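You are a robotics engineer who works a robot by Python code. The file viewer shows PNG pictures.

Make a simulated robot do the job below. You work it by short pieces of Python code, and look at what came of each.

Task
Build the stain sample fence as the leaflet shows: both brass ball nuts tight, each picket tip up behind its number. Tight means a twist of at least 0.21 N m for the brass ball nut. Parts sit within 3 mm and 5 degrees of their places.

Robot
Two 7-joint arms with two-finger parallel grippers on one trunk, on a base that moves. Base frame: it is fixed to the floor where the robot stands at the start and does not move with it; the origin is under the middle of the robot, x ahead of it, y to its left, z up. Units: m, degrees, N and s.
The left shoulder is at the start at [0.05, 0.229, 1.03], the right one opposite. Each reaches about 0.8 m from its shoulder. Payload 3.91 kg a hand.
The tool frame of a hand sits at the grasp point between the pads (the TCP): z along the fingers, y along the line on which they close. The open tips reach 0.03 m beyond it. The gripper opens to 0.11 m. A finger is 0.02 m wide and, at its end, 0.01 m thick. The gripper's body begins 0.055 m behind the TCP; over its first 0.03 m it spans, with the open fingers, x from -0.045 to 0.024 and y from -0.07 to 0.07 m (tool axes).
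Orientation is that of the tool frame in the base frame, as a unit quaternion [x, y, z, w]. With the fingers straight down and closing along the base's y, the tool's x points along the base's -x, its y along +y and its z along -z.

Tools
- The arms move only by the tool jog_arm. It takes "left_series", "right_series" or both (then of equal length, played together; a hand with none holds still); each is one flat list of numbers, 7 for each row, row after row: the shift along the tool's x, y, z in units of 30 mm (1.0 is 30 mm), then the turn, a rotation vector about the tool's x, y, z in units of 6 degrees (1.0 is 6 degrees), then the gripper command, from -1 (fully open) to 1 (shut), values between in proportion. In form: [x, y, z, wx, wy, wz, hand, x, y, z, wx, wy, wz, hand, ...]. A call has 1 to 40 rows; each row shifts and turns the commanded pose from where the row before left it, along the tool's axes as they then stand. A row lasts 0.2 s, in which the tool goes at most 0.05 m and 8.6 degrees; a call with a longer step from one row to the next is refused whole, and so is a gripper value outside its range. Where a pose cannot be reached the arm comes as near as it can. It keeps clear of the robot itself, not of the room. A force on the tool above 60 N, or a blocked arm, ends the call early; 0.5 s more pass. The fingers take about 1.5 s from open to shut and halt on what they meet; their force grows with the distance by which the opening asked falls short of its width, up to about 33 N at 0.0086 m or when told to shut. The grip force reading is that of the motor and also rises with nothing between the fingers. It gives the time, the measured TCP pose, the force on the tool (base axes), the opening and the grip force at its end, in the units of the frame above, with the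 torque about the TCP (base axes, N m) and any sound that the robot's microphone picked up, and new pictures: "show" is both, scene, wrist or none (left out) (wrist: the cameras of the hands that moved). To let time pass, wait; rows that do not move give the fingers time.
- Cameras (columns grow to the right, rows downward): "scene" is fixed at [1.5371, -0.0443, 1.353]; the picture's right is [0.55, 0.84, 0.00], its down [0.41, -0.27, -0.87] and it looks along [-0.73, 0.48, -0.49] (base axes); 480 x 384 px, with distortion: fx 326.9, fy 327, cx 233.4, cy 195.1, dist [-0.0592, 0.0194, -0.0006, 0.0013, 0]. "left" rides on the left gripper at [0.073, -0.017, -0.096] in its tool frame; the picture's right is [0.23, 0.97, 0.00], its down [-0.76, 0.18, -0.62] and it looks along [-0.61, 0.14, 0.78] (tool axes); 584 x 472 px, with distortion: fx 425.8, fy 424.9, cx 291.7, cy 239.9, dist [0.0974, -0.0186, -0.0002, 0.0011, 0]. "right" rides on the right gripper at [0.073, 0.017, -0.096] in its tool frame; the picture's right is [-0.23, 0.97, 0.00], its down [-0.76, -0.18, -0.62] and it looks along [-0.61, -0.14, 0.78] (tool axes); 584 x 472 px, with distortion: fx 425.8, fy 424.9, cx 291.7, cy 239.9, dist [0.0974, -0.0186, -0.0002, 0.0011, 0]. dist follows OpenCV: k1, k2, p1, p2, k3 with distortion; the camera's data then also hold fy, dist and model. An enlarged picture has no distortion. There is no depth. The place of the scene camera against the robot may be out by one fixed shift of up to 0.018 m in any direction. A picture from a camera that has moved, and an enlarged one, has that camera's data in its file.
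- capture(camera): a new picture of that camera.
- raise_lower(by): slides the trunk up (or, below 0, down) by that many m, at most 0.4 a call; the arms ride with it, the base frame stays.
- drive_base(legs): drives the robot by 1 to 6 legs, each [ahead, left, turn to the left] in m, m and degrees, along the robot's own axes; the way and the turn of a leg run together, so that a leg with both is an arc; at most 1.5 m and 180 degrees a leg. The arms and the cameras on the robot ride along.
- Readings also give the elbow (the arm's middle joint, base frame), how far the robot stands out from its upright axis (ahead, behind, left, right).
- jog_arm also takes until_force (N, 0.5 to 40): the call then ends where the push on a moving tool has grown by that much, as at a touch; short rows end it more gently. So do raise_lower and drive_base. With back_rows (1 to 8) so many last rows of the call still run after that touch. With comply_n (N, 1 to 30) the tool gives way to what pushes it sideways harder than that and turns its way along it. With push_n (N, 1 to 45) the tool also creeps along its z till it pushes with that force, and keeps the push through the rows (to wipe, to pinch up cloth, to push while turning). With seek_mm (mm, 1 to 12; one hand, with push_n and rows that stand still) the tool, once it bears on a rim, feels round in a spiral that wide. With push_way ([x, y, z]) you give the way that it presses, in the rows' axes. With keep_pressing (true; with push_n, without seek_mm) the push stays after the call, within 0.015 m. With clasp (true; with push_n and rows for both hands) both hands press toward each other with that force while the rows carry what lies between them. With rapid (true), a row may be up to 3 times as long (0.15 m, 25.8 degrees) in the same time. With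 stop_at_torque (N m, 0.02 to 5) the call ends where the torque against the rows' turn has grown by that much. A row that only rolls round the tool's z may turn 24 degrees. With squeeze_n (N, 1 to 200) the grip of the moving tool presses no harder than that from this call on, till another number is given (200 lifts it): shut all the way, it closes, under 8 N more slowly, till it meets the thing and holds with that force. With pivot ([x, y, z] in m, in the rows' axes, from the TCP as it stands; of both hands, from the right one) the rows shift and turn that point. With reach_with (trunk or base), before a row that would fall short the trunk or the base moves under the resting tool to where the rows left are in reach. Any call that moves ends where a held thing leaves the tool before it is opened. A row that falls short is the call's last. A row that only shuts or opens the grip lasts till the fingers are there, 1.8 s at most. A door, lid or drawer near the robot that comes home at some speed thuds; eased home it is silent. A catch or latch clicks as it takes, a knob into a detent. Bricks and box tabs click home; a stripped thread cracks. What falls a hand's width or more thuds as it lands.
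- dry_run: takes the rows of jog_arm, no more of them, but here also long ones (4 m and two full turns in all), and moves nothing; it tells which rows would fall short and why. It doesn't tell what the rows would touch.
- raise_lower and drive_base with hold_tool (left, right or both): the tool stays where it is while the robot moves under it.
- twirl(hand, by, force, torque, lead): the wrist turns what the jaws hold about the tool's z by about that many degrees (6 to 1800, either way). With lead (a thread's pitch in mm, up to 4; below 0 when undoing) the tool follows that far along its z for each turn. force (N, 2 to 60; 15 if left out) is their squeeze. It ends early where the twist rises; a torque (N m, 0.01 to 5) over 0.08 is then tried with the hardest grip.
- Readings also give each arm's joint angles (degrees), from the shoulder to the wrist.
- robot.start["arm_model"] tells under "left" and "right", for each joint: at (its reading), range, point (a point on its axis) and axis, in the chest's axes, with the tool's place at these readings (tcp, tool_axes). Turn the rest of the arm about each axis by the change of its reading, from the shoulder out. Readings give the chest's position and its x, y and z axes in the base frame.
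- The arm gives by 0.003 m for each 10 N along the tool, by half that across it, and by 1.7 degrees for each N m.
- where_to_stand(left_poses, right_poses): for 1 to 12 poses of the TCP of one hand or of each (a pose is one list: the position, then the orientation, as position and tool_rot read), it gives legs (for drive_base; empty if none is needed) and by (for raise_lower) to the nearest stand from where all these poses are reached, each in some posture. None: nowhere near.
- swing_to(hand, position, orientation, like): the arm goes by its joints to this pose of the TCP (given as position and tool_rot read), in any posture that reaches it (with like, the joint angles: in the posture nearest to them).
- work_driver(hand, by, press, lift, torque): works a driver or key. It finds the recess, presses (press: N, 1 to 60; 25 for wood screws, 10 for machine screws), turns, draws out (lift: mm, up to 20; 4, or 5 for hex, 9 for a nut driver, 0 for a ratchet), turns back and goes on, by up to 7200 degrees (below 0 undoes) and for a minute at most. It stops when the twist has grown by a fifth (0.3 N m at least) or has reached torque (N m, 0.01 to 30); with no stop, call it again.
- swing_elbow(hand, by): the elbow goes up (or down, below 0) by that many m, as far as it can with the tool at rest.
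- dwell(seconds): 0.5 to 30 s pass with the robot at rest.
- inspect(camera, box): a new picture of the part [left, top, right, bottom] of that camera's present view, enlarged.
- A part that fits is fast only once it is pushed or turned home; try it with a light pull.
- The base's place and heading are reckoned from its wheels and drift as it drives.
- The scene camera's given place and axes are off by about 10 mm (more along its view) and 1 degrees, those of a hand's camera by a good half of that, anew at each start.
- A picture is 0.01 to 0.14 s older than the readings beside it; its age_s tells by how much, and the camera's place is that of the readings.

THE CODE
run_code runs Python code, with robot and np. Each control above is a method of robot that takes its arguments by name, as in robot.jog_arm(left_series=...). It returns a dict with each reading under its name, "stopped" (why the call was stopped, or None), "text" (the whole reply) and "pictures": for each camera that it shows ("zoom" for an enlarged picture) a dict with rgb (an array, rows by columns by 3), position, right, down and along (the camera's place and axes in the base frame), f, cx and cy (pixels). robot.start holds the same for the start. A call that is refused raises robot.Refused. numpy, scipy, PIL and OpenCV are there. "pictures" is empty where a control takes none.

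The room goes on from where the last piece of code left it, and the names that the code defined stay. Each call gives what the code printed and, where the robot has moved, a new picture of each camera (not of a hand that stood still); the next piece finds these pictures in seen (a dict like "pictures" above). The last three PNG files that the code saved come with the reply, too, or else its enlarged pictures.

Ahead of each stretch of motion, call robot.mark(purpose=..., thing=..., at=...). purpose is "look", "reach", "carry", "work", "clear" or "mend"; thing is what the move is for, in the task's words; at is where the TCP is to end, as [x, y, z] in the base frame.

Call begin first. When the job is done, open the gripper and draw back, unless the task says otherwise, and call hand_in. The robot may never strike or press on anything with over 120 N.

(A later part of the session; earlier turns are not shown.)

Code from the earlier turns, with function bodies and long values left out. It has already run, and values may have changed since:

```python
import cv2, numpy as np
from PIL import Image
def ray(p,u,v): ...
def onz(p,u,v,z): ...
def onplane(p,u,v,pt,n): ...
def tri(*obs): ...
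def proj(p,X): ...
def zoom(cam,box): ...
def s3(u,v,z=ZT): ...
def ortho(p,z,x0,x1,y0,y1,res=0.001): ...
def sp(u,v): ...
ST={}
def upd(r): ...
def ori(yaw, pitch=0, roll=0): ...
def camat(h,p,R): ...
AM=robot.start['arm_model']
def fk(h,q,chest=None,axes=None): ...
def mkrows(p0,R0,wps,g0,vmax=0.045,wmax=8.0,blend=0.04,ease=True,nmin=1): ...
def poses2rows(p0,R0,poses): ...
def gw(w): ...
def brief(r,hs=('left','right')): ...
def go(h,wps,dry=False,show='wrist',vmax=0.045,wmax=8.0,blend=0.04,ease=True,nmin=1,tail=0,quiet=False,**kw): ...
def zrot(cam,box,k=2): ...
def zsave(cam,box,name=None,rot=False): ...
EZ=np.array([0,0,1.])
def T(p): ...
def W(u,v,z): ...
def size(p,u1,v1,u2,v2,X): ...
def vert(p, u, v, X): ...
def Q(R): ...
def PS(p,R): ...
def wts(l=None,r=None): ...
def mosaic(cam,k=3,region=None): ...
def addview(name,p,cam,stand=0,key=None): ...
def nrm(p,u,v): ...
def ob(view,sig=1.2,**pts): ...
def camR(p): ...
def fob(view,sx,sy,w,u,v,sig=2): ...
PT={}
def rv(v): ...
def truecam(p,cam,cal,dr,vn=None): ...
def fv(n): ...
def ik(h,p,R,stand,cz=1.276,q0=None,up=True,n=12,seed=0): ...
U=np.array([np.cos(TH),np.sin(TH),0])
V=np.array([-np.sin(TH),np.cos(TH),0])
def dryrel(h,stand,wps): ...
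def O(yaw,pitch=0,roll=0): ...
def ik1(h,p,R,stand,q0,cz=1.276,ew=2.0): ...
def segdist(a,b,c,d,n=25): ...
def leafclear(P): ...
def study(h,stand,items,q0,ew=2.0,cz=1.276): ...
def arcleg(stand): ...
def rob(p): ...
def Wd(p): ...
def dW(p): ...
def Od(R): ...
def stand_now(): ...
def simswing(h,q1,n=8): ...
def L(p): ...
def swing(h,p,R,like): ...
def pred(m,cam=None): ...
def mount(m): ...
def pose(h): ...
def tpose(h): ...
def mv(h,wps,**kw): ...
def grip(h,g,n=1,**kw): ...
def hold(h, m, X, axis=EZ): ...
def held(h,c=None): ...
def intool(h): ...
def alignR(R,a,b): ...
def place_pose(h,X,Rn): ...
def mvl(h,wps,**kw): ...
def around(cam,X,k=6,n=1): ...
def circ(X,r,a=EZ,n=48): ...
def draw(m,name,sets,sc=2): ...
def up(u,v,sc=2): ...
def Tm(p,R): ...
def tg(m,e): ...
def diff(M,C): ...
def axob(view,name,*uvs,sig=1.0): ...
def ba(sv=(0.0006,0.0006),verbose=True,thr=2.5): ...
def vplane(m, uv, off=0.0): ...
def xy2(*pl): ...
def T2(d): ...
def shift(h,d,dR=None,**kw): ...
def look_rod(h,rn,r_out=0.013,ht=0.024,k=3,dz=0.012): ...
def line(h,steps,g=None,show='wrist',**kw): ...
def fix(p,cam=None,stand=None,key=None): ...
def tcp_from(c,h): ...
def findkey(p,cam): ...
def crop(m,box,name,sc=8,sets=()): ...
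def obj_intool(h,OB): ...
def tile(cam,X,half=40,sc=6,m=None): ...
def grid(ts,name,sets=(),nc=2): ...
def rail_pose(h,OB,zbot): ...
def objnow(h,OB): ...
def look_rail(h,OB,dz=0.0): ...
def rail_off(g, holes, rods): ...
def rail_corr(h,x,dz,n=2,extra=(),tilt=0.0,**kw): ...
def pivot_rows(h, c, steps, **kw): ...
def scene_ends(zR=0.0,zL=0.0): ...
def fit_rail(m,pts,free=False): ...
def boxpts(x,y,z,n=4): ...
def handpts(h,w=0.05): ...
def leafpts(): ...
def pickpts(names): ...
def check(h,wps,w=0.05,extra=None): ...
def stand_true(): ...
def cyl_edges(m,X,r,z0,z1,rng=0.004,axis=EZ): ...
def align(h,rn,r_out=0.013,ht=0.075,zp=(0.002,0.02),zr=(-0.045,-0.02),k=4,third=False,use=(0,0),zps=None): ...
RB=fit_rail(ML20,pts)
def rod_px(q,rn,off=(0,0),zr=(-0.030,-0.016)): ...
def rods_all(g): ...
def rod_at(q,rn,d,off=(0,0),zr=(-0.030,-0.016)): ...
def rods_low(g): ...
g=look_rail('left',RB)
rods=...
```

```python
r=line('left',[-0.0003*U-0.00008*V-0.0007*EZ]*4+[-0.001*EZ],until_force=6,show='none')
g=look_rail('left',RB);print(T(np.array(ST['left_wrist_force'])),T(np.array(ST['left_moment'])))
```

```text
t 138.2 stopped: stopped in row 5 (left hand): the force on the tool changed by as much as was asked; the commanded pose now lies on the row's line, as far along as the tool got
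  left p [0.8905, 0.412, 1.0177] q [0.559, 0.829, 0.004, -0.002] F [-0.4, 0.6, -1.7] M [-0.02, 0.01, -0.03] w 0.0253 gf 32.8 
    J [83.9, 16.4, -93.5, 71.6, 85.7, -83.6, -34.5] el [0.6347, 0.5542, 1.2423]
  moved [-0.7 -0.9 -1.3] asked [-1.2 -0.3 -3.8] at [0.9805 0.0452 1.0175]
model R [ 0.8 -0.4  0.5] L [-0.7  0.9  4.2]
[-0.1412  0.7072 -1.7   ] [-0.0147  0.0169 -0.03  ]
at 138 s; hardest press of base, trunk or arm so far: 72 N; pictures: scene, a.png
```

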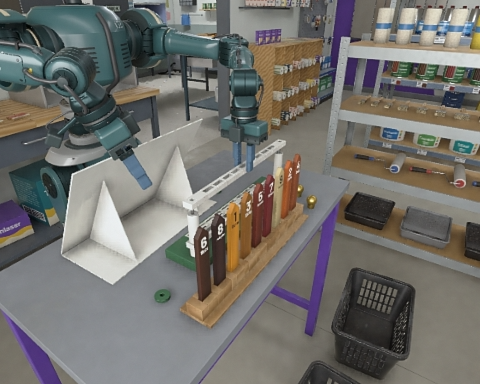

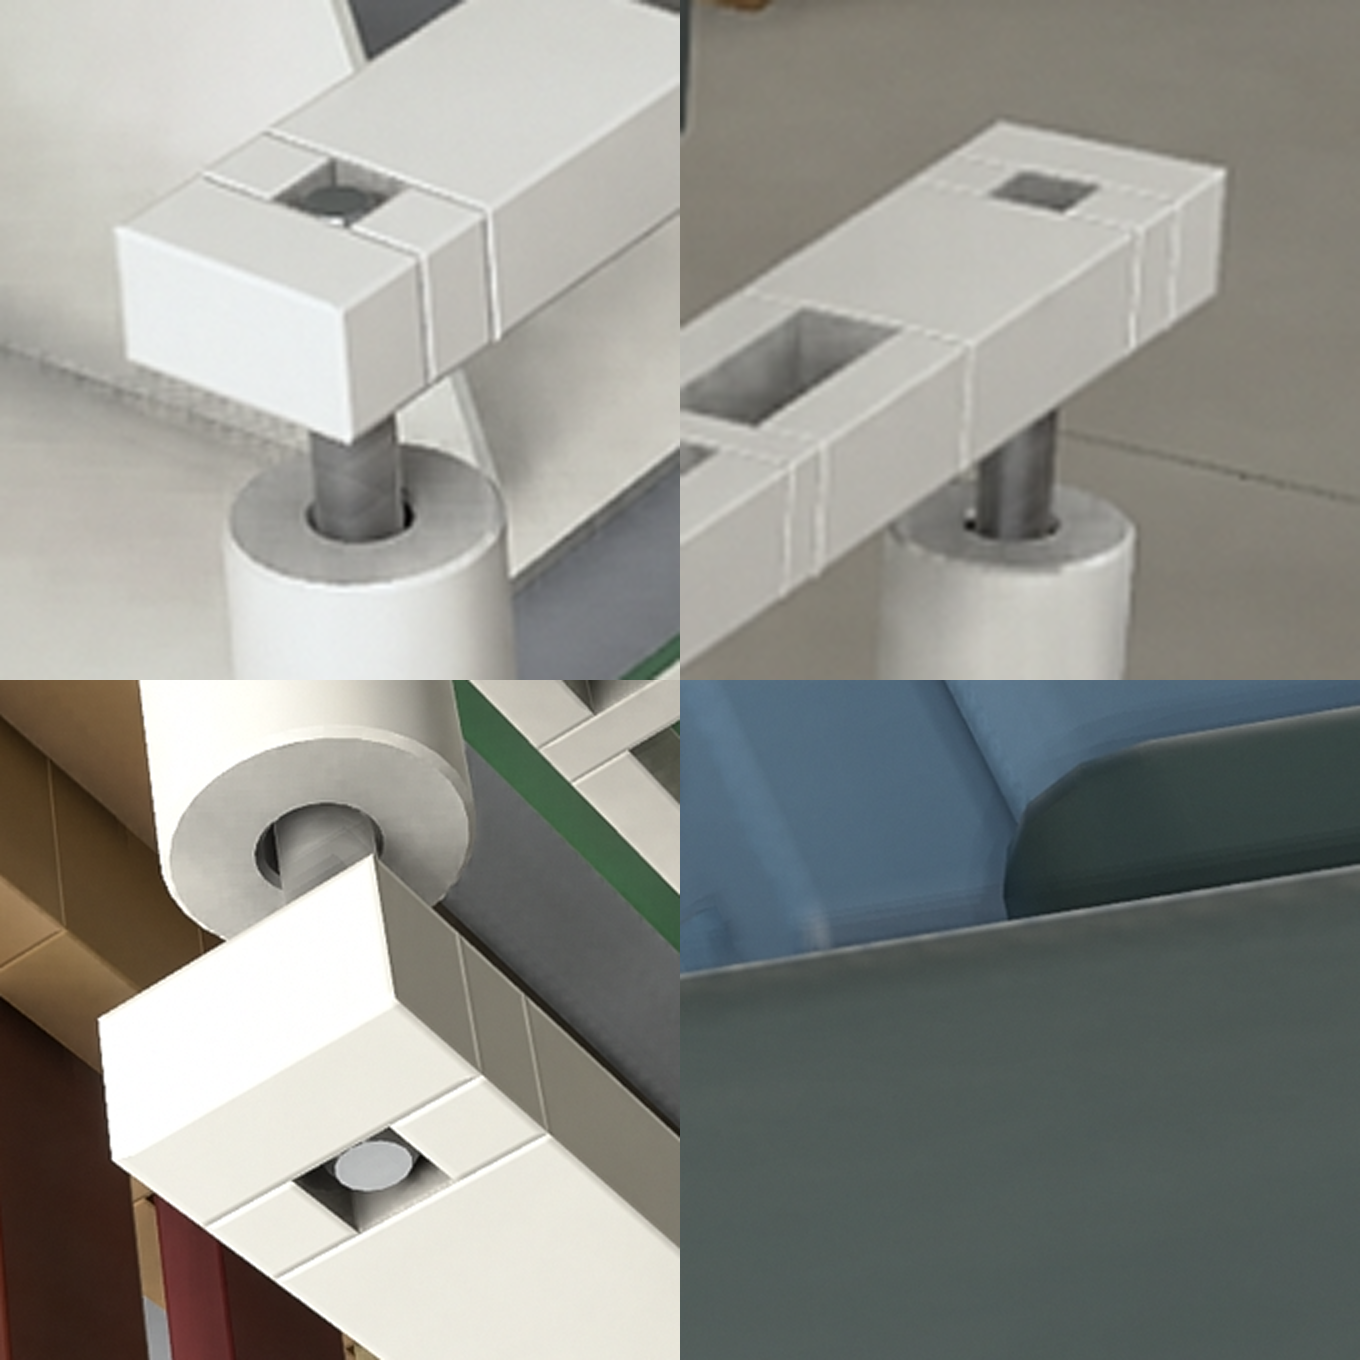

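```python
rods=[rod_at(g[0],'rodRt',0.0003),rod_at(g[1],'rodLt',-0.00012,(680,0)),rod_at(g[2],'rodRt',0.000275,(0,680)),None]
x=rail_off(g,[(339.5,193),(1044.5,190.5),(375,1181.5),None],rods)
```

```text
view 0 lateral [0.41 0.41] [0.74 0.67]
  view 1 lateral [0.95 0.95] [0.91 0.42]
  view 2 lateral [-0.06 -0.06] [-0.87  0.5 ]
uR,uL,v (mm) [0.26 0.89 0.33] res [ 0.  0. -0.]
rodRt top above tip 0.8
rodLt top above tip 4.1
at 138 s; hardest press of base, trunk or arm so far: 72 N; pictures: none, as the robot has not moved
```

```python
r=rail_corr('left',np.array([0.0001,0.0011,0.0002]),-0.0002,n=1)
g=look_rail('left',RB);print(T(np.array(ST['left_wrist_force'])),T(np.array(ST['left_moment'])))
```

```text
t 138.5 stopped: None
  left p [0.8915, 0.4106, 1.017] q [0.559, 0.829, 0.004, -0.002] F [0.3, -0.8, -0.4] M [-0.01, -0.02, -0.04] w 0.0253 gf 33.1 
    J [83.9, 16.4, -93.5, 71.9, 85.6, -83.6, -34.3] el [0.6347, 0.5542, 1.2423]
  moved [ 0.1 -0.5 -1.9]
model R [ 0.8 -0.8 -1.7] L [-0.5  0.4  2.5]
[-0.0275 -0.854  -0.4   ] [-0.0169 -0.0147 -0.04  ]
at 139 s; hardest press of base, trunk or arm so far: 72 N; pictures: scene, a.png
```

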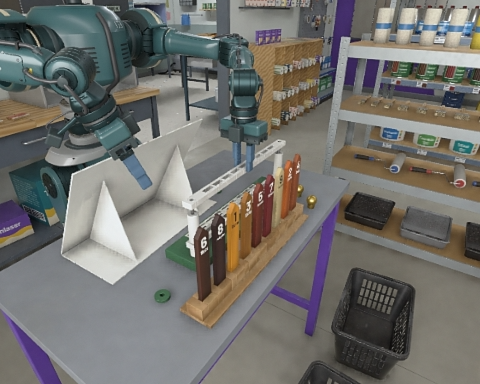

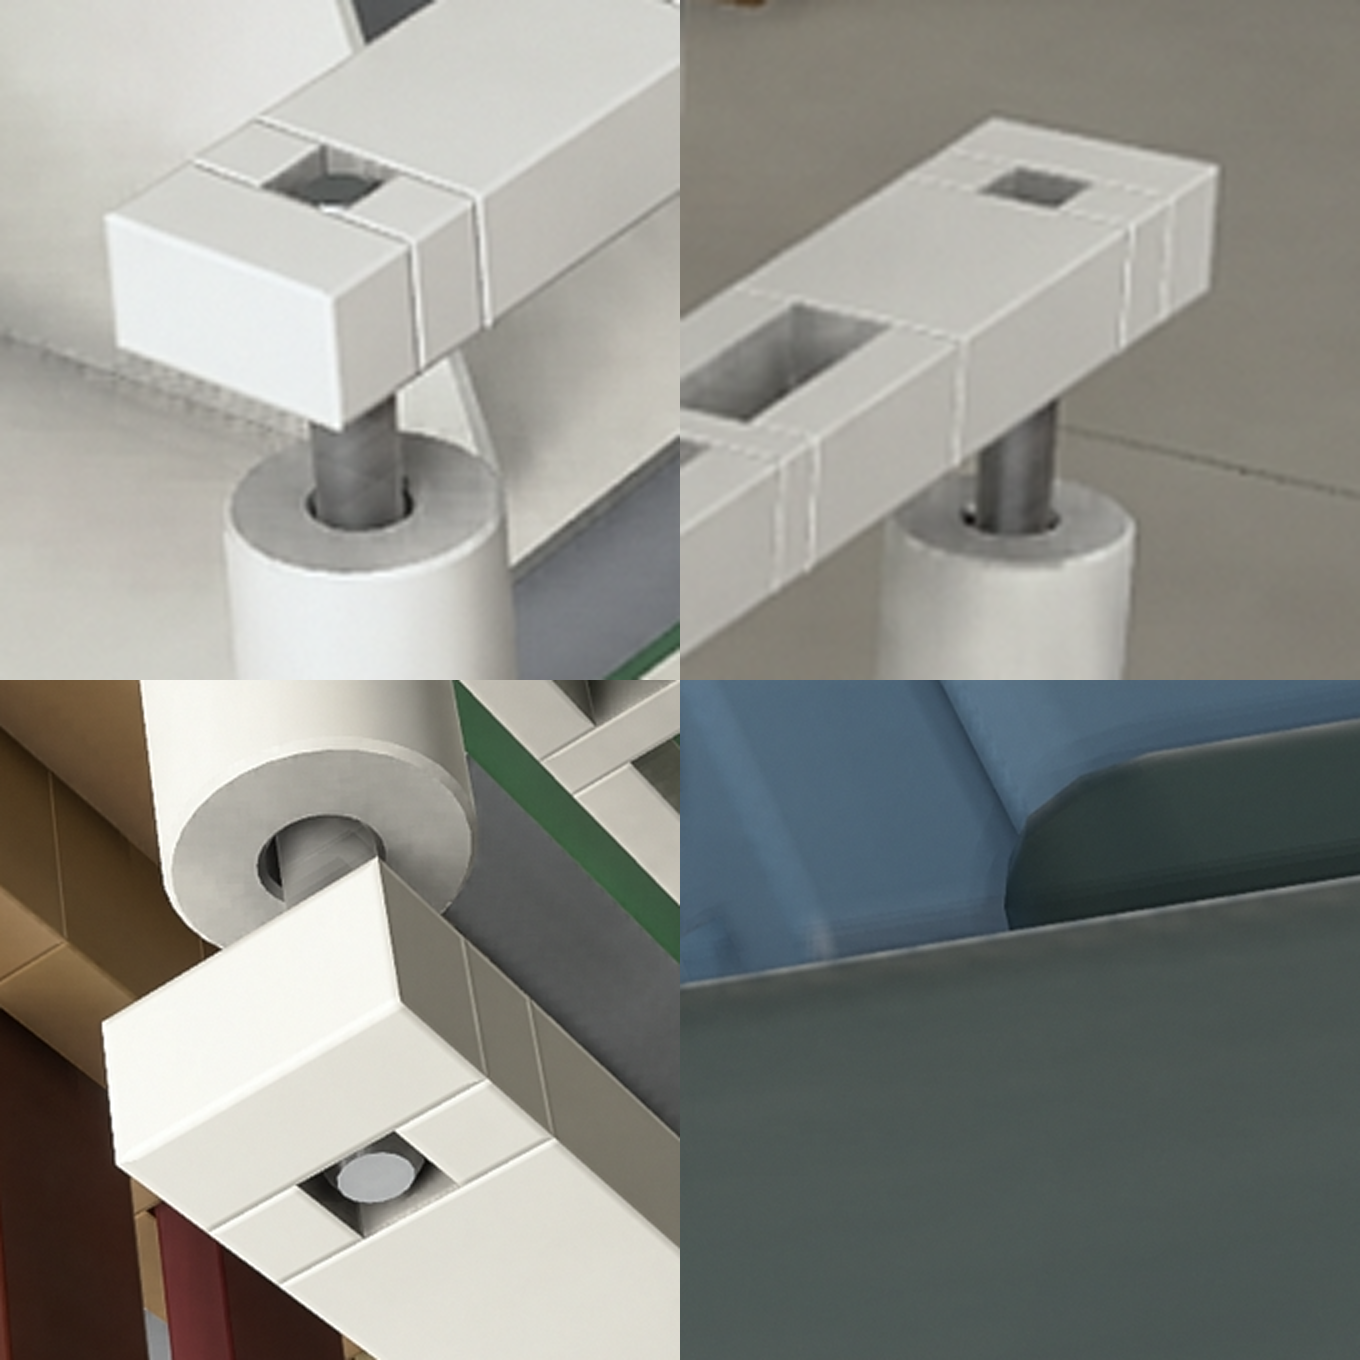

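```python
rods=[rod_at(g[0],'rodRt',0.0003),rod_at(g[1],'rodLt',-0.00012,(680,0)),rod_at(g[2],'rodRt',0.000275,(0,680)),None]
x=rail_off(g,[(328,180),(1036,187),(378.5,1184),None],rods)
```

```text
view 0 lateral [-0.64 -0.64] [0.74 0.67]
  view 1 lateral [0.09 0.09] [0.91 0.42]
  view 2 lateral [0.13 0.13] [-0.87  0.5 ]
uR,uL,v (mm) [-0.43  0.33 -0.49] res [-0.  0.  0.]
rodRt top above tip 1.1
rodLt top above tip 4.0
at 139 s; hardest press of base, trunk or arm so far: 72 N; pictures: none, as the robot has not moved
```

```python
r=line('left',[-0.0001*U+0.0001*V-0.001*EZ]*2+[-0.002*EZ],until_force=3,show='none')
g=scene_ends(-0.005,-0.005);print(T(np.array(ST['left_wrist_force'])),T(np.array(ST['left_moment'])))
```

```text
t 139.4 stopped: None
  left p [0.8912, 0.4102, 1.0137] q [0.559, 0.829, 0.004, -0.002] F [0.2, -0.9, -1.4] M [-0.02, 0.02, 0.04] w 0.0253 gf 33.5 
    J [83.6, 16.4, -93.6, 71.8, 85.3, -83.3, -34.2] el [0.6352, 0.5569, 1.2414]
  moved [-0.6 -0.2 -2.3] asked [-0.2  0.2 -4. ] at [0.9799 0.0445 1.0132]
[-0.1581 -0.9083 -1.4   ] [-0.0109  0.0261  0.04  ]
at 139 s; hardest press of base, trunk or arm so far: 72 N; pictures: scene, left, a.png
```

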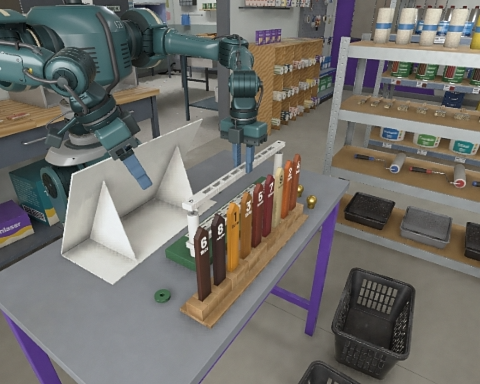

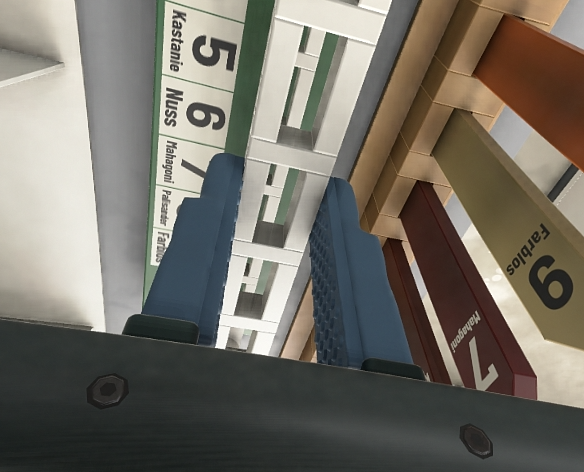

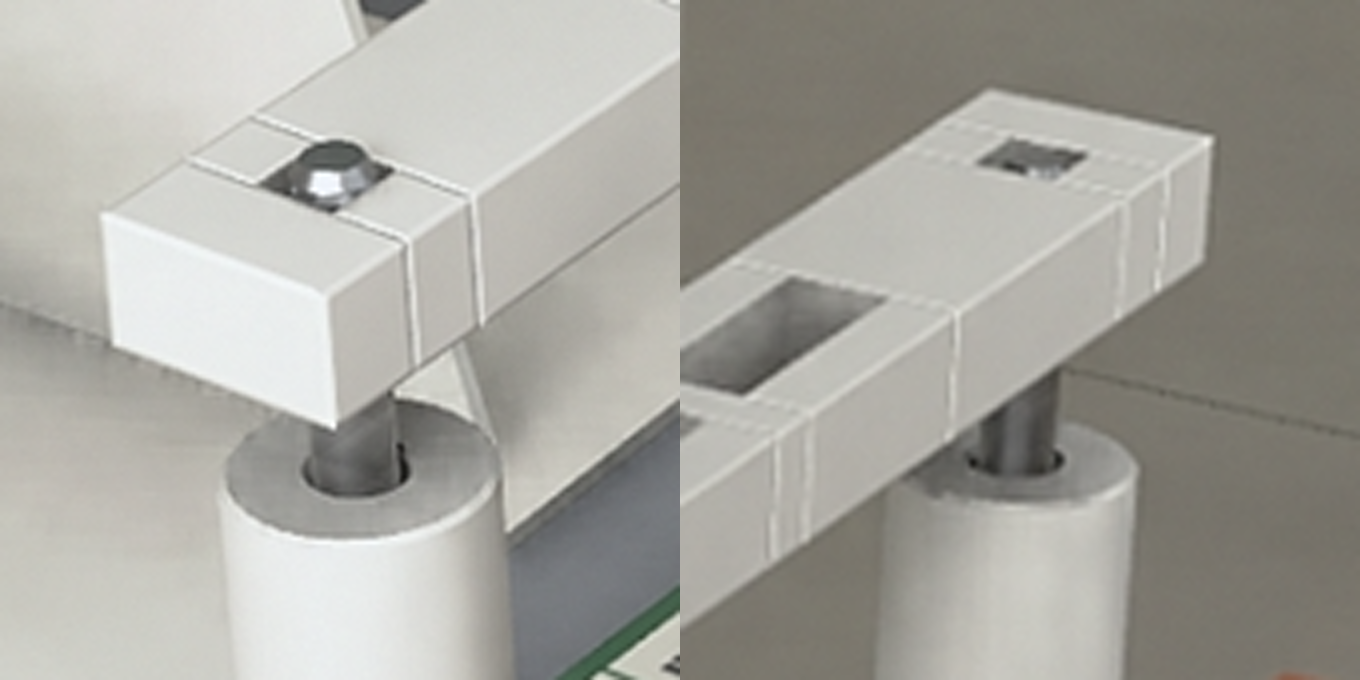

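```python
X,Ro=objnow('left',RB)
r=pivot_rows('left',X,[(-0.005*EZ,-0.2*U),(-0.005*EZ,-0.2*U),(-0.005*EZ,0*U),(-0.003*EZ,0*U),(-0.003*EZ,0*U)],until_force=4,comply_n=1)
g=scene_ends(-0.01,-0.01);print(T(np.array(ST['left_wrist_force'])),T(np.array(ST['left_moment'])))
X,Ro=objnow('left',RB);print(T(X))
```

```text
t 141.0 stopped: stopped in row 5 (left hand): the force on the tool changed by as much as was asked; the commanded pose now lies on the row's line, as far along as the tool got
  left p [0.8908, 0.41, 0.9949] q [0.559, 0.829, 0.002, -0.001] F [0.4, 0.3, 0.0] M [0.01, -0.01, 0.02] w 0.0253 gf 32.8 
    J [81.7, 16.1, -93.9, 70.8, 84.1, -81.6, -34.8] el [0.6298, 0.5539, 1.2326]
  moved [  0.9   0.5 -18.2] turned [-0.22 -0.03 -0.04]
[0.4841 0.1249 0.    ] [ 0.0054 -0.0131  0.02  ]
[0.9809 0.0446 0.9759]
at 141 s; hardest press of base, trunk or arm so far: 72 N; pictures: scene, left, a.png
```

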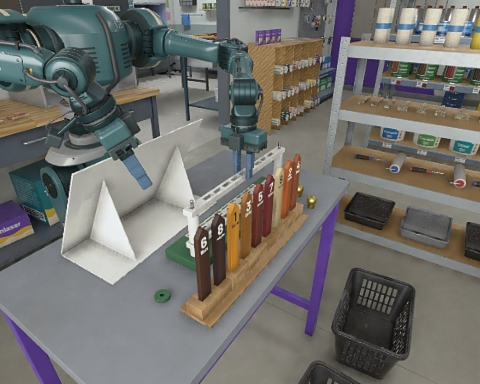

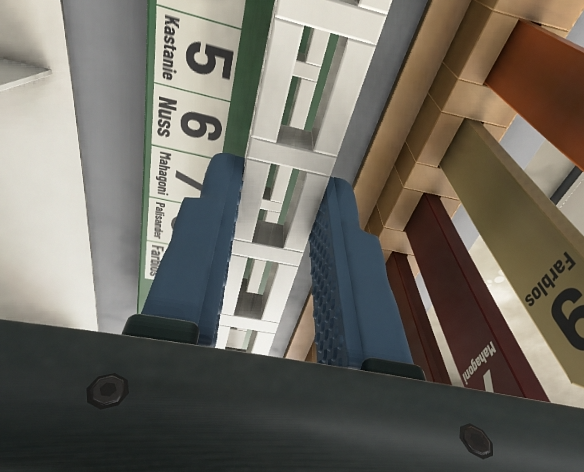

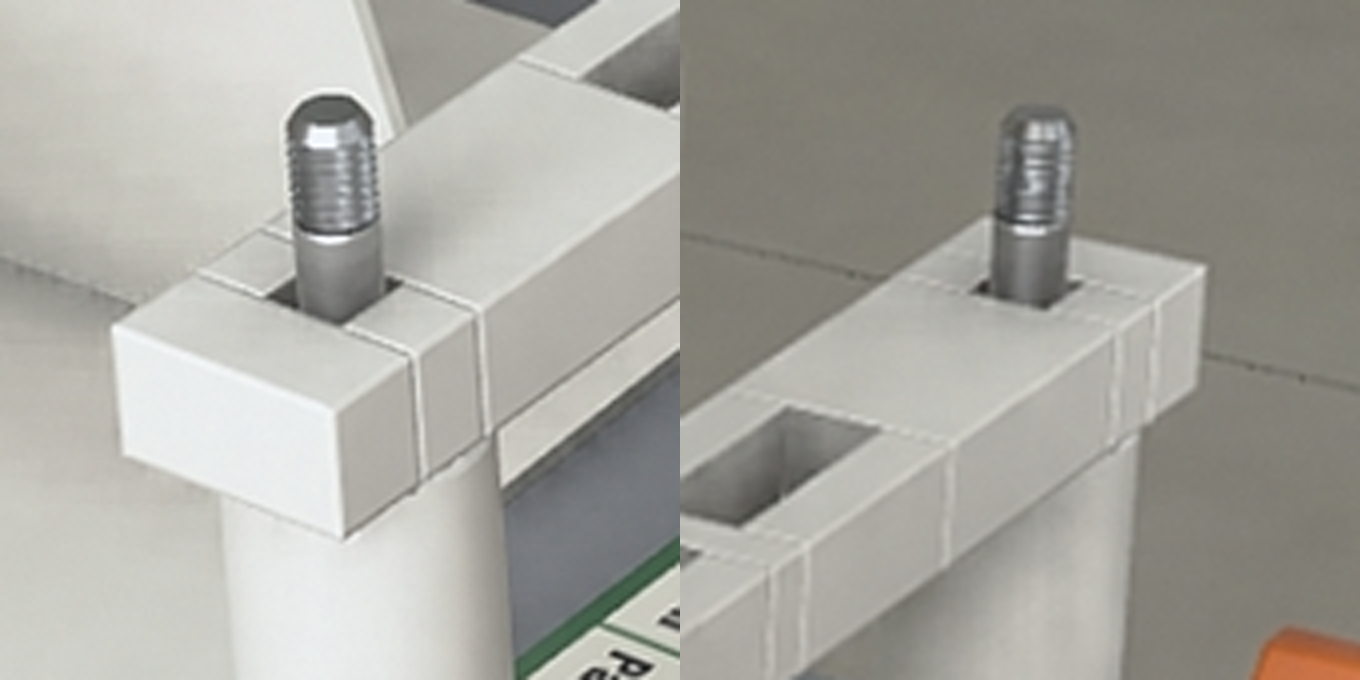

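```python
print(T(PT['washL']),T(PT['washR']))
ZT0=0.8210
def wash_pose(X,yaw,pitch,gap=0.0013):
    R=O(yaw,pitch);z=R.apply([0,0,1]);tip=np.array([X[0],X[1],ZT0+gap+0.01*abs(np.sin(np.radians(pitch)))])
    # washer centre lies on the tool axis, ~3 mm behind the tip edge
    c=tip+EZ*0.003;return c-z*(0.03-0.003),R
pl,Rl=tpose('left');pr,Rr=tpose('right')
for pit in(0,8,14):
    G,RG=wash_pose(PT['washL'],-90,pit);z=RG.apply([0,0,1])
    wl=[(pl+EZ*0.05,Rl),(W(0.935,0.17,1.045),O(-90,pit/2)),(W(0.835,0.185,0.985),RG),(G-z*0.045,RG),(G,RG)]
    print(pit,T(G));check('left',wl,0.06)
for yw,pit in((65,0),(65,8),(45,8),(80,8)):
    G,RG=wash_pose(PT['washR'],yw,pit);z=RG.apply([0,0,1])
    wr=[(W(0.965,-0.30,1.0),RG),(G-z*0.045,RG),(G,RG)]
    print(yw,pit,T(G));check('right',wr,0.06)
print(AM['left']['range'],AM['right']['range'])
```

```text
[0.8125 0.1495 0.8291] [ 0.9903 -0.2917  0.829 ]
0 [0.8125 0.1495 0.8523]
{'hand_leaf': 0.022, 'arm_leaf': 0.019, 'hand_rack': 0.048, 'table': 0.003, 'err': 0.001, 'reach': 0.52} q [  65.   42. -104.  106.   62.  -67.  -18.] el [0.711 0.403 1.169]
8 [0.8125 0.1532 0.8534]
{'hand_leaf': 0.046, 'arm_leaf': 0.051, 'hand_rack': 0.048, 'table': 0.003, 'err': 0.001, 'reach': 0.52} q [  63.   47. -101.  107.   65.  -59.  -24.] el [0.691 0.423 1.169]
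14 [0.8125 0.156  0.8539]
{'hand_leaf': 0.06, 'arm_leaf': 0.073, 'hand_rack': 0.048, 'table': 0.002, 'err': 0.001, 'reach': 0.52} q [ 60.  51. -99. 106.  69. -54. -30.] el [0.676 0.436 1.169]
65 0 [ 0.9903 -0.2917  0.8523]
{'hand_leaf': 0.042, 'arm_leaf': 0.019, 'hand_rack': 0.024, 'table': 0.003, 'err': 0.001, 'reach': 0.549} q [  81.   30. -124.   60.  104.  -53.  -37.] el [ 0.768 -0.388  1.22 ]
65 8 [ 0.9887 -0.2951  0.8534]
{'hand_leaf': 0.04, 'arm_leaf': 0.019, 'hand_rack': 0.035, 'table': 0.003, 'err': 0.001, 'reach': 0.541} q [  80.   35. -122.   63.  107.  -47.  -42.] el [ 0.754 -0.412  1.219]
45 8 [ 0.9877 -0.2944  0.8534]
{'hand_leaf': 0.04, 'arm_leaf': 0.017, 'hand_rack': 0.052, 'table': 0.003, 'err': 0.001, 'reach': 0.532} q [  81.   35. -124.   66.  103.  -44.  -17.] el [ 0.754 -0.414  1.226]
80 8 [ 0.9897 -0.2954  0.8534]
{'hand_leaf': 0.041, 'arm_leaf': 0.02, 'hand_rack': 0.021, 'table': 0.003, 'err': 0.001, 'reach': 0.548} q [  79.   34. -120.   60.  109.  -50.  -60.] el [ 0.755 -0.408  1.214]
[[-66.0, 170.0], [-23.0, 147.0], [-147.0, 147.0], [2.0, 144.0], [-164.0, 164.0], [-115.0, 115.0], [-172.0, 172.0]] [[-66.0, 170.0], [-23.0, 147.0], [-147.0, 147.0], [2.0, 144.0], [-164.0, 164.0], [-115.0, 115.0], [-172.0, 172.0]]
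at 141 s; hardest press of base, trunk or arm so far: 72 N; pictures: none, as the robot has not moved
```

```python
for yw,pit in((65,15),(65,22),(80,15),(80,22),(90,18),(100,18),(50,18)):
    G,RG=wash_pose(PT['washR'],yw,pit);z=RG.apply([0,0,1])
    wr=[(W(0.965,-0.32,1.0),RG),(G-z*0.045,RG),(G,RG)]
    print(yw,pit,T(G));check('right',wr,0.06)
print(T(np.array(dW(np.array(ST['right_elbow'])))),ST['right_joint angles'],stand_true())
```

```text
65 15 [ 0.9874 -0.2981  0.854 ]
{'hand_leaf': 0.038, 'arm_leaf': 0.023, 'hand_rack': 0.046, 'table': 0.002, 'err': 0.001, 'reach': 0.536} q [  78.   39. -119.   65.  112.  -42.  -49.] el [ 0.741 -0.43   1.215]
65 22 [ 0.986  -0.3009  0.8541]
{'hand_leaf': 0.037, 'arm_leaf': 0.03, 'hand_rack': 0.052, 'table': 0.002, 'err': 0.001, 'reach': 0.535} q [  76.   43. -116.   65.  118.  -39.  -57.] el [ 0.727 -0.445  1.208]
80 15 [ 0.9891 -0.2986  0.854 ]
{'hand_leaf': 0.039, 'arm_leaf': 0.025, 'hand_rack': 0.029, 'table': 0.002, 'err': 0.002, 'reach': 0.55} q [  77.   37. -116.   59.  116.  -48.  -69.] el [ 0.744 -0.422  1.208]
80 22 [ 0.9886 -0.3017  0.8541]
{'hand_leaf': 0.038, 'arm_leaf': 0.033, 'hand_rack': 0.038, 'table': 0.002, 'err': 0.002, 'reach': 0.554} q [  74.   40. -112.   58.  124.  -48.  -78.] el [ 0.734 -0.432  1.198]
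90 18 [ 0.9903 -0.3001  0.8541]
{'hand_leaf': 0.04, 'arm_leaf': 0.027, 'hand_rack': 0.024, 'table': 0.002, 'err': 0.002, 'reach': 0.561} q [  74.   36. -113.   54.  121.  -53.  -85.] el [ 0.745 -0.417  1.198]
100 18 [ 0.9918 -0.2999  0.8541]
{'hand_leaf': 0.041, 'arm_leaf': 0.024, 'hand_rack': 0.021, 'table': 0.002, 'err': 0.002, 'reach': 0.572} q [  74.   34. -112.   49.  122.  -58.  -96.] el [ 0.751 -0.405  1.193]
50 18 [ 0.985  -0.2981  0.8541]
{'hand_leaf': 0.037, 'arm_leaf': 0.019, 'hand_rack': 0.061, 'table': 0.002, 'err': 0.001, 'reach': 0.521} q [  79.   42. -122.   71.  107.  -35.  -29.] el [ 0.733 -0.442  1.222]
[ 0.6629 -0.5031  1.3322] [110.9, 58.7, -117.5, 102.7, 108.8, -58.8, -28.1] ((np.float64(0.44461210092398856), np.float64(-0.020510177283253706), np.float64(0.1872796179594367)), np.float64(1.2762000000000002))
at 141 s; hardest press of base, trunk or arm so far: 72 N; pictures: none, as the robot has not moved
```

```python
G,RG=wash_pose(PT['washL'],-90,8);z=RG.apply([0,0,1])
robot.mark(purpose='clear',thing='second rail',at=L(Wd(pl+EZ*0.05)))
r=grip('left',gw(0.05),show='none')
robot.mark(purpose='reach',thing='green washer',at=L(Wd(G)))
wl=[(pl+EZ*0.055,Rl),(W(0.935,0.17,1.05),O(-90,4),gw(0.06)),(W(0.835,0.185,0.985),RG),(G-z*0.06,RG),(G-z*0.035,RG)]
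r=mvl('left',wl,vmax=0.035,blend=0.03)
ML21=around('left',PT['washL'],4);draw(ML21,'a.png',[(circ(PT['washL'],0.01725),(255,0,0))],2)
```

```text
t 141.7 stopped: None
  left p [0.8908, 0.4099, 0.9949] q [0.559, 0.829, 0.002, -0.001] F [0.2, 0.2, 0.3] M [0.0, 0.02, 0.03] w 0.05 gf 0.0 
    J [81.7, 16.1, -93.9, 70.8, 84.1, -81.6, -34.8] el [0.6298, 0.5539, 1.2326]
t 145.0 stopped: None
  left p [0.6928, 0.4508, 0.8864] q [0.557, 0.828, -0.039, 0.058] F [0.7, 0.3, 0.2] M [0.02, 0.0, -0.03] w 0.0588 gf 0.1 
    J [65.7, 50.6, -98.7, 112.4, 67.5, -64.1, -24.1] el [0.4732, 0.6652, 1.1774]
  err [-0.2482 -2.2069 -1.6474] [-0.1288 -0.064   0.0613]
at 145 s; hardest press of base, trunk or arm so far: 72 N; pictures: scene, left, a.png
```

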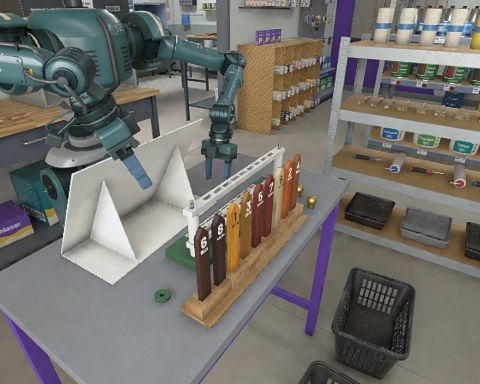

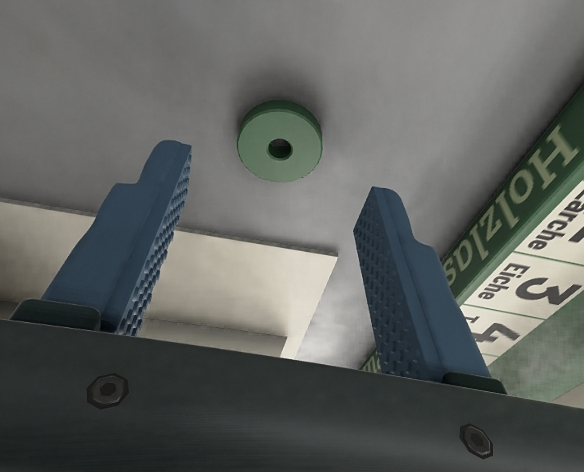

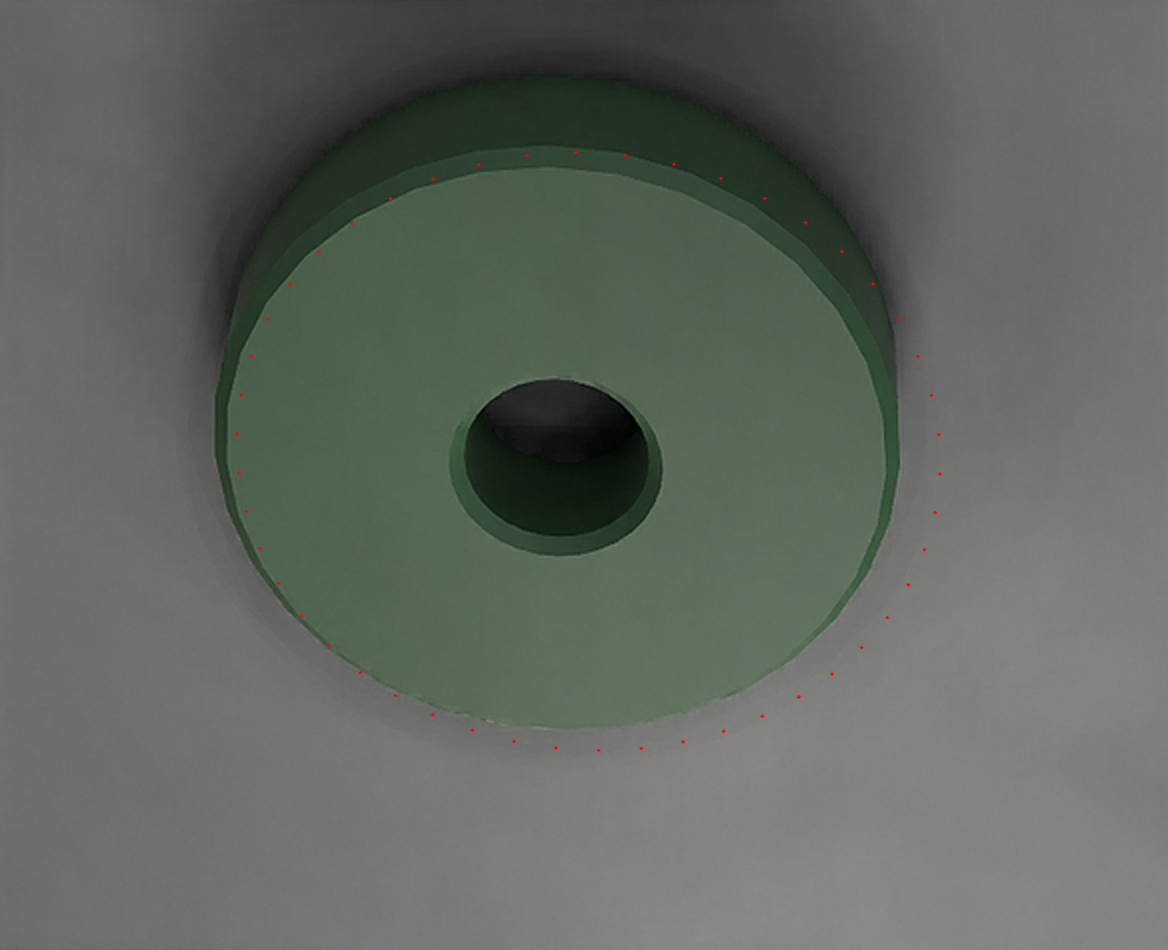

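```python
def fit_circ(m,uvs,sc=1,z=None,r=None,axis=EZ,X0=None):
    f=fix(m);uvs=(np.array(uvs,float)+0.5)/sc-0.5;o=f['position'];Rm=camR(f)
    D=np.c_[(uvs[:,0]-f['cx'])/f['f'],(uvs[:,1]-f['cy'])/f['f'],np.ones(len(uvs))]@Rm.T
    d0=0.15 if z is None else o[2]-z
    P=o+D*(-d0/(D@axis))[:,None]
    e1=np.cross(axis,[1,0,0.]);e1/=np.linalg.norm(e1);e2=np.cross(axis,e1);xy=np.c_[(P-o)@e1,(P-o)@e2]
    c,*_=np.linalg.lstsq(np.c_[2*xy,np.ones(len(xy))],(xy**2).sum(1),rcond=None);rr=np.sqrt(c[2]+c[0]**2+c[1]**2)
    X=c[0]*e1+c[1]*e2-d0*axis;res=np.linalg.norm(xy-c[:2],axis=1)-rr
    if r is not None: X=X*r/rr;res=res*r/rr;rr=r
    print('centre',T(o+X),'r',round(rr*1000,2),'rms',round(res.std()*1000,3));return o+X,rr
top=[(228,440),(240,355),(290,272),(355,219),(420,187),(550,166),(680,190),(800,262),(866,355),(886,440),(868,565),(795,655),(690,710),(560,729),(430,705),(300,615),(245,530)]
Xw,_=fit_circ(ML21,top,2,z=0.829)
fit_circ(ML21,[(216,420),(232,335),(285,255),(420,167),(550,145),(690,168),(810,240),(880,335),(899,450),(875,560)],2,z=0.8284)
fit_circ(ML21,[(449,465),(470,520),(520,550),(560,556),(620,538),(662,475),(645,415),(560,377),(480,405)],2,z=0.829)
fit_circ(ML21,[(465,460),(490,512),(560,537),(625,510),(649,460),(620,402),(560,379),(495,400)],2,z=0.8284)
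fit_circ(ML21,[(240,270),(300,170),(420,97),(560,75),(700,98),(820,180),(880,275)],2,z=0.8216)
print(T(tpose('left')[0]))
```

```text
centre [0.811  0.1493 0.829 ] r 16.26 rms 0.065
centre [0.811  0.1496 0.8284] r 16.82 rms 0.112
centre [0.811  0.1493 0.829 ] r 5.22 rms 0.1
centre [0.8109 0.1494 0.8284] r 4.54 rms 0.069
centre [0.811  0.1492 0.8216] r 17.12 rms 0.105
[0.8114 0.1562 0.8864]
at 145 s; hardest press of base, trunk or arm so far: 72 N; pictures: none, as the robot has not moved
```

```python
ZT0=0.8207
G,RG=wash_pose(Xw,-90,8,0.0012);p,R=tpose('left');d=G-p
r=line('left',[d*0.35,d*0.4,d*0.18,d*0.07],g=[gw(0.056),gw(0.052),gw(0.048),gw(0.046)],show='none')
print(T(G))
ML22=around('left',Xw,3);Image.fromarray(ML22['rgb']).resize((1168,944),Image.BICUBIC).save('a.png')
```

```text
t 146.5 stopped: None
  left p [0.6943, 0.4497, 0.8538] q [0.558, 0.827, -0.039, 0.058] F [1.0, -0.4, -0.8] M [-0.03, -0.01, 0.01] w 0.0457 gf 0.1 
    J [62.3, 48.3, -99.7, 108.2, 64.7, -60.9, -24.5] el [0.476, 0.6551, 1.1631]
  moved [ -0.1  -1.1 -33.5] asked [ -0.4  -3.1 -33.4] at [0.8113 0.1551 0.853 ]
[0.811  0.1531 0.853 ]
at 146 s; hardest press of base, trunk or arm so far: 72 N; pictures: scene, left, a.png
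```

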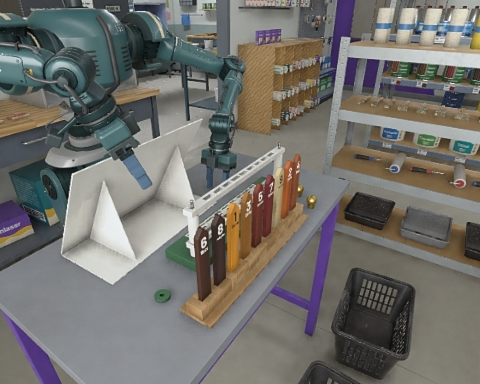

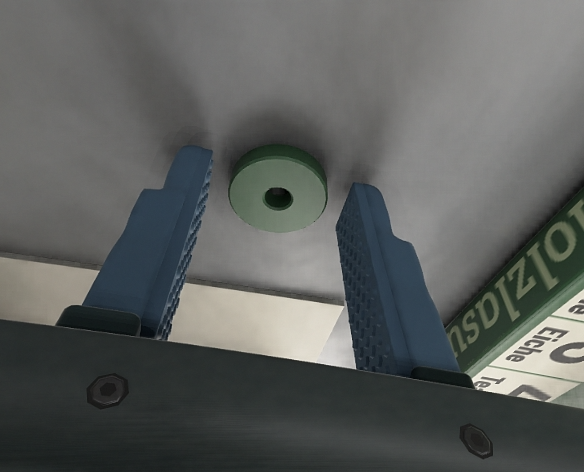

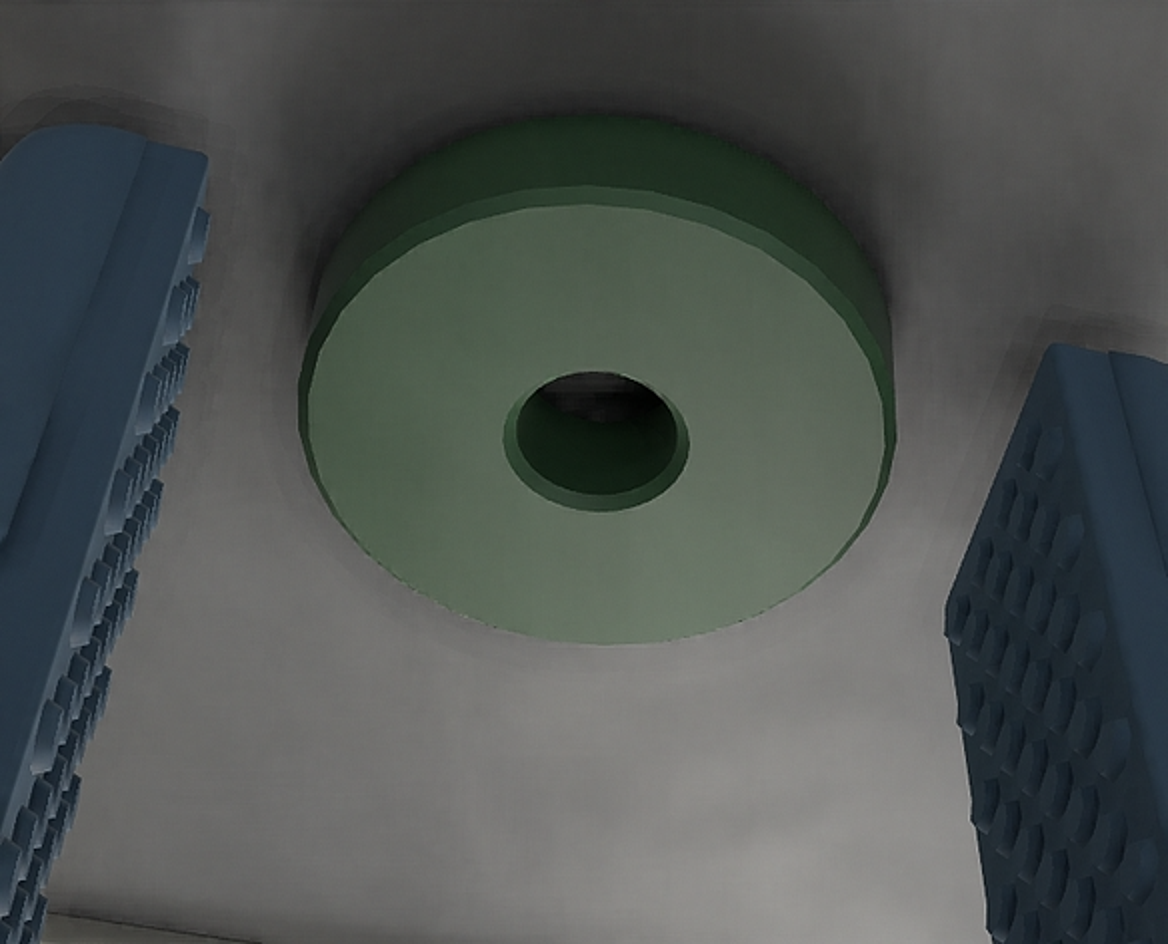

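```python
r=grip('left',1,squeeze_n=20)
ML23=around('left',Xw,4);Image.fromarray(ML23['rgb']).resize((1168,944),Image.BICUBIC).save('a.png');print(ML23['rgb'].shape)
```

```text
t 147.4 stopped: None
  left p [0.6943, 0.4497, 0.8538] q [0.558, 0.827, -0.039, 0.058] F [-0.4, -0.7, -0.7] M [-0.05, -0.02, -0.01] w 0.033 gf 19.5 
    J [62.3, 48.3, -99.7, 108.2, 64.7, -60.9, -24.5] el [0.476, 0.6551, 1.1631]
(475, 584, 3)
at 147 s; hardest press of base, trunk or arm so far: 72 N; pictures: scene, left, a.png
```

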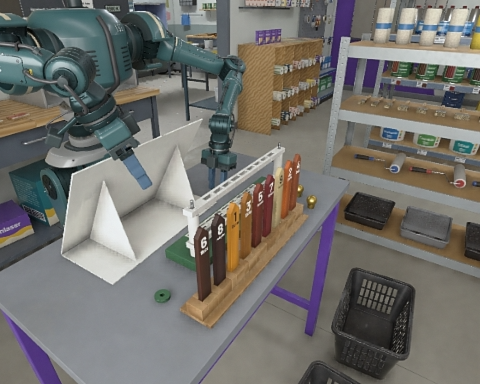

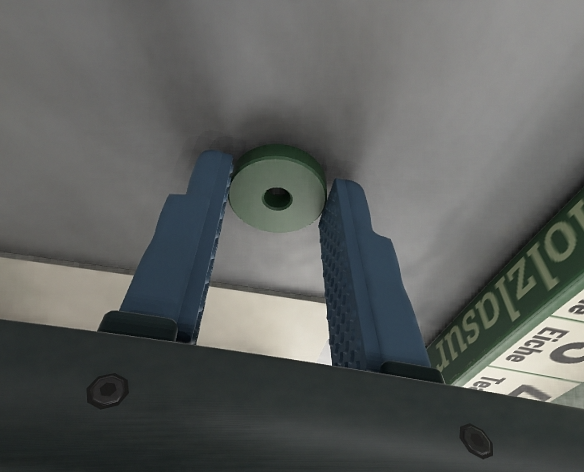

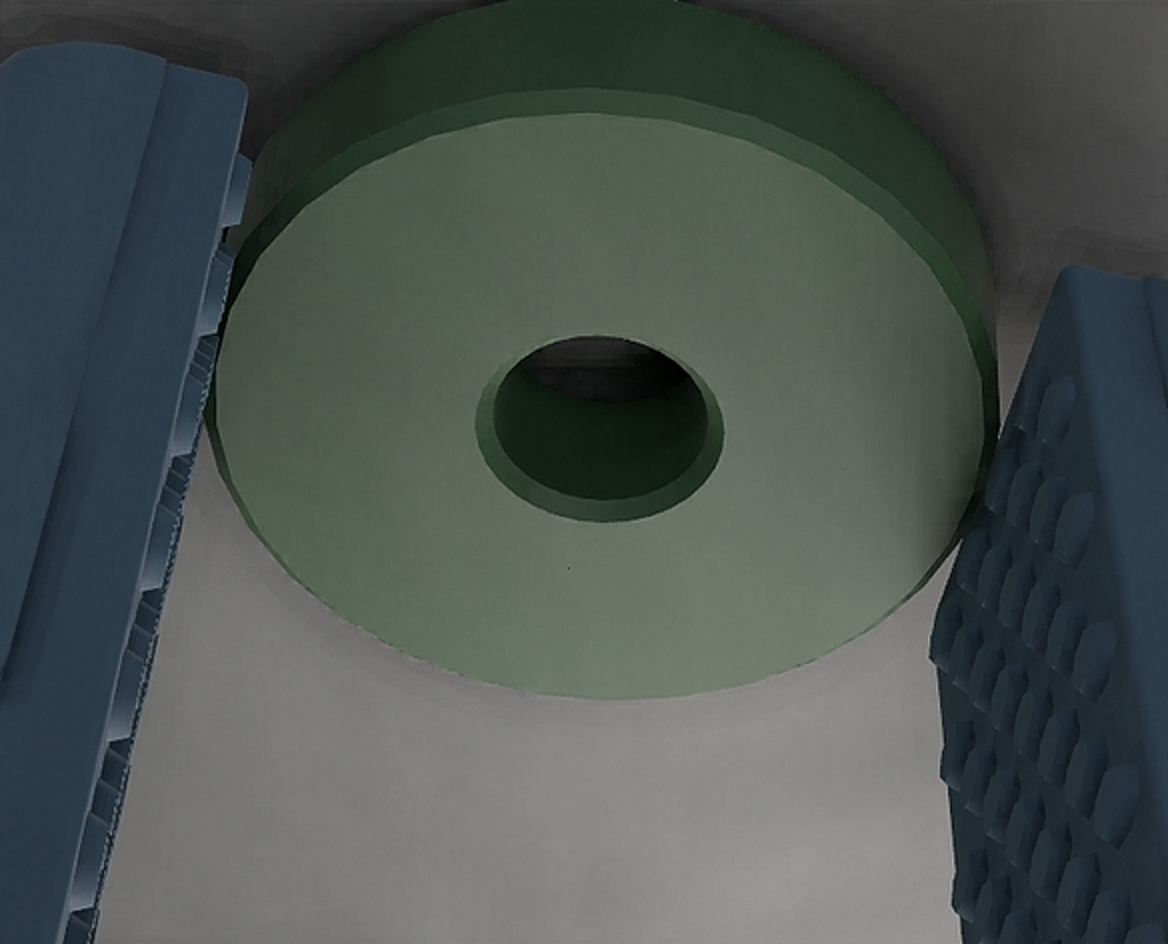

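```python
top=np.array([(216,400),(228,322),(255,260),(300,210),(360,168),(435,135),(510,118),(590,113),(675,120),(750,142),(820,175),(885,220),(935,275),(968,345),(985,425),(975,490),(905,595),(810,660),(690,693),(600,698),(500,686),(400,650),(310,590),(250,520)])*[1,950/944]
Xw2,_=fit_circ(ML23,top,2,z=0.828)
Xw2,_=fit_circ(ML23,top,2,r=0.0164)
hold('left',ML23,Xw2);print(intool('left'))
p,R=tpose('left')
pT,RT=place_pose('left',PT['rodLt']+EZ*(0.0075+0.005),O(-90,8));print(T(pT))
wl=[(p+EZ*0.05+V*0.005,R),(W(0.85,0.215,1.0),R),(W(0.94,0.25,1.06),RT),(pT+EZ*0.022,RT),(pT,RT)]
check('left',wl,0.034);mv('left',wl,dry=True)
```

```text
centre [0.811  0.1509 0.828 ] r 16.09 rms 0.061
centre [0.8113 0.1491 0.8259] r 16.4 rms 0.063
(array([-0.0022, -0.    ,  0.0277]), array([-0.1385,  0.0004, -0.9904]))
[0.981  0.26   1.0356]
{'hand_leaf': 0.047, 'arm_leaf': 0.053, 'hand_rack': 0.118, 'table': 0.011, 'err': 0.001, 'reach': 0.495} q [ 83.  48. -87.  79.  93. -83. -59.] el [0.715 0.425 1.243]
10 rows; every row is in reach
at 147 s; hardest press of base, trunk or arm so far: 72 N; pictures: scene
```

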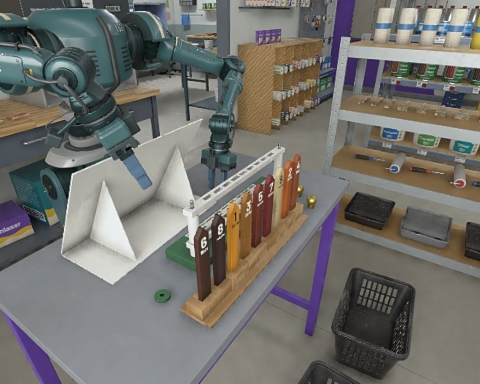

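```python
pE,_=place_pose('left',W(*T(PT['rodLt'])[:2],0.9835),O(-90,8))
robot.mark(purpose='carry',thing='green washer',at=L(Wd(pE)))
r=mvl('left',wl,vmax=0.03,blend=0.03)
X,a=held('left');print((T(X)-T(PT['rodLt']))*1000)
ML24=around('left',X-EZ*0.012,3);MS24=around('scene',X-EZ*0.015,6)
g=grid([tile('left',X-EZ*0.012,230,2,ML24),tile('scene',X-EZ*0.015,92,5,MS24)],'a.png')
```

```text
t 150.6 stopped: None
  left p [0.8133, 0.6091, 1.037] q [0.558, 0.827, -0.039, 0.058] F [0.2, 0.1, -0.6] M [0.02, 0.02, 0.06] w 0.033 gf 19.6 
    J [82.3, 47.7, -86.4, 79.3, 92.2, -82.8, -59.3] el [0.5011, 0.6615, 1.2426]
  err [ 1.0252 -0.0156  1.5982] [-0.1073  0.0344 -0.0169]
[ 0.9086 -0.4399 14.1074]
at 151 s; hardest press of base, trunk or arm so far: 72 N; pictures: scene, left, a.png
```

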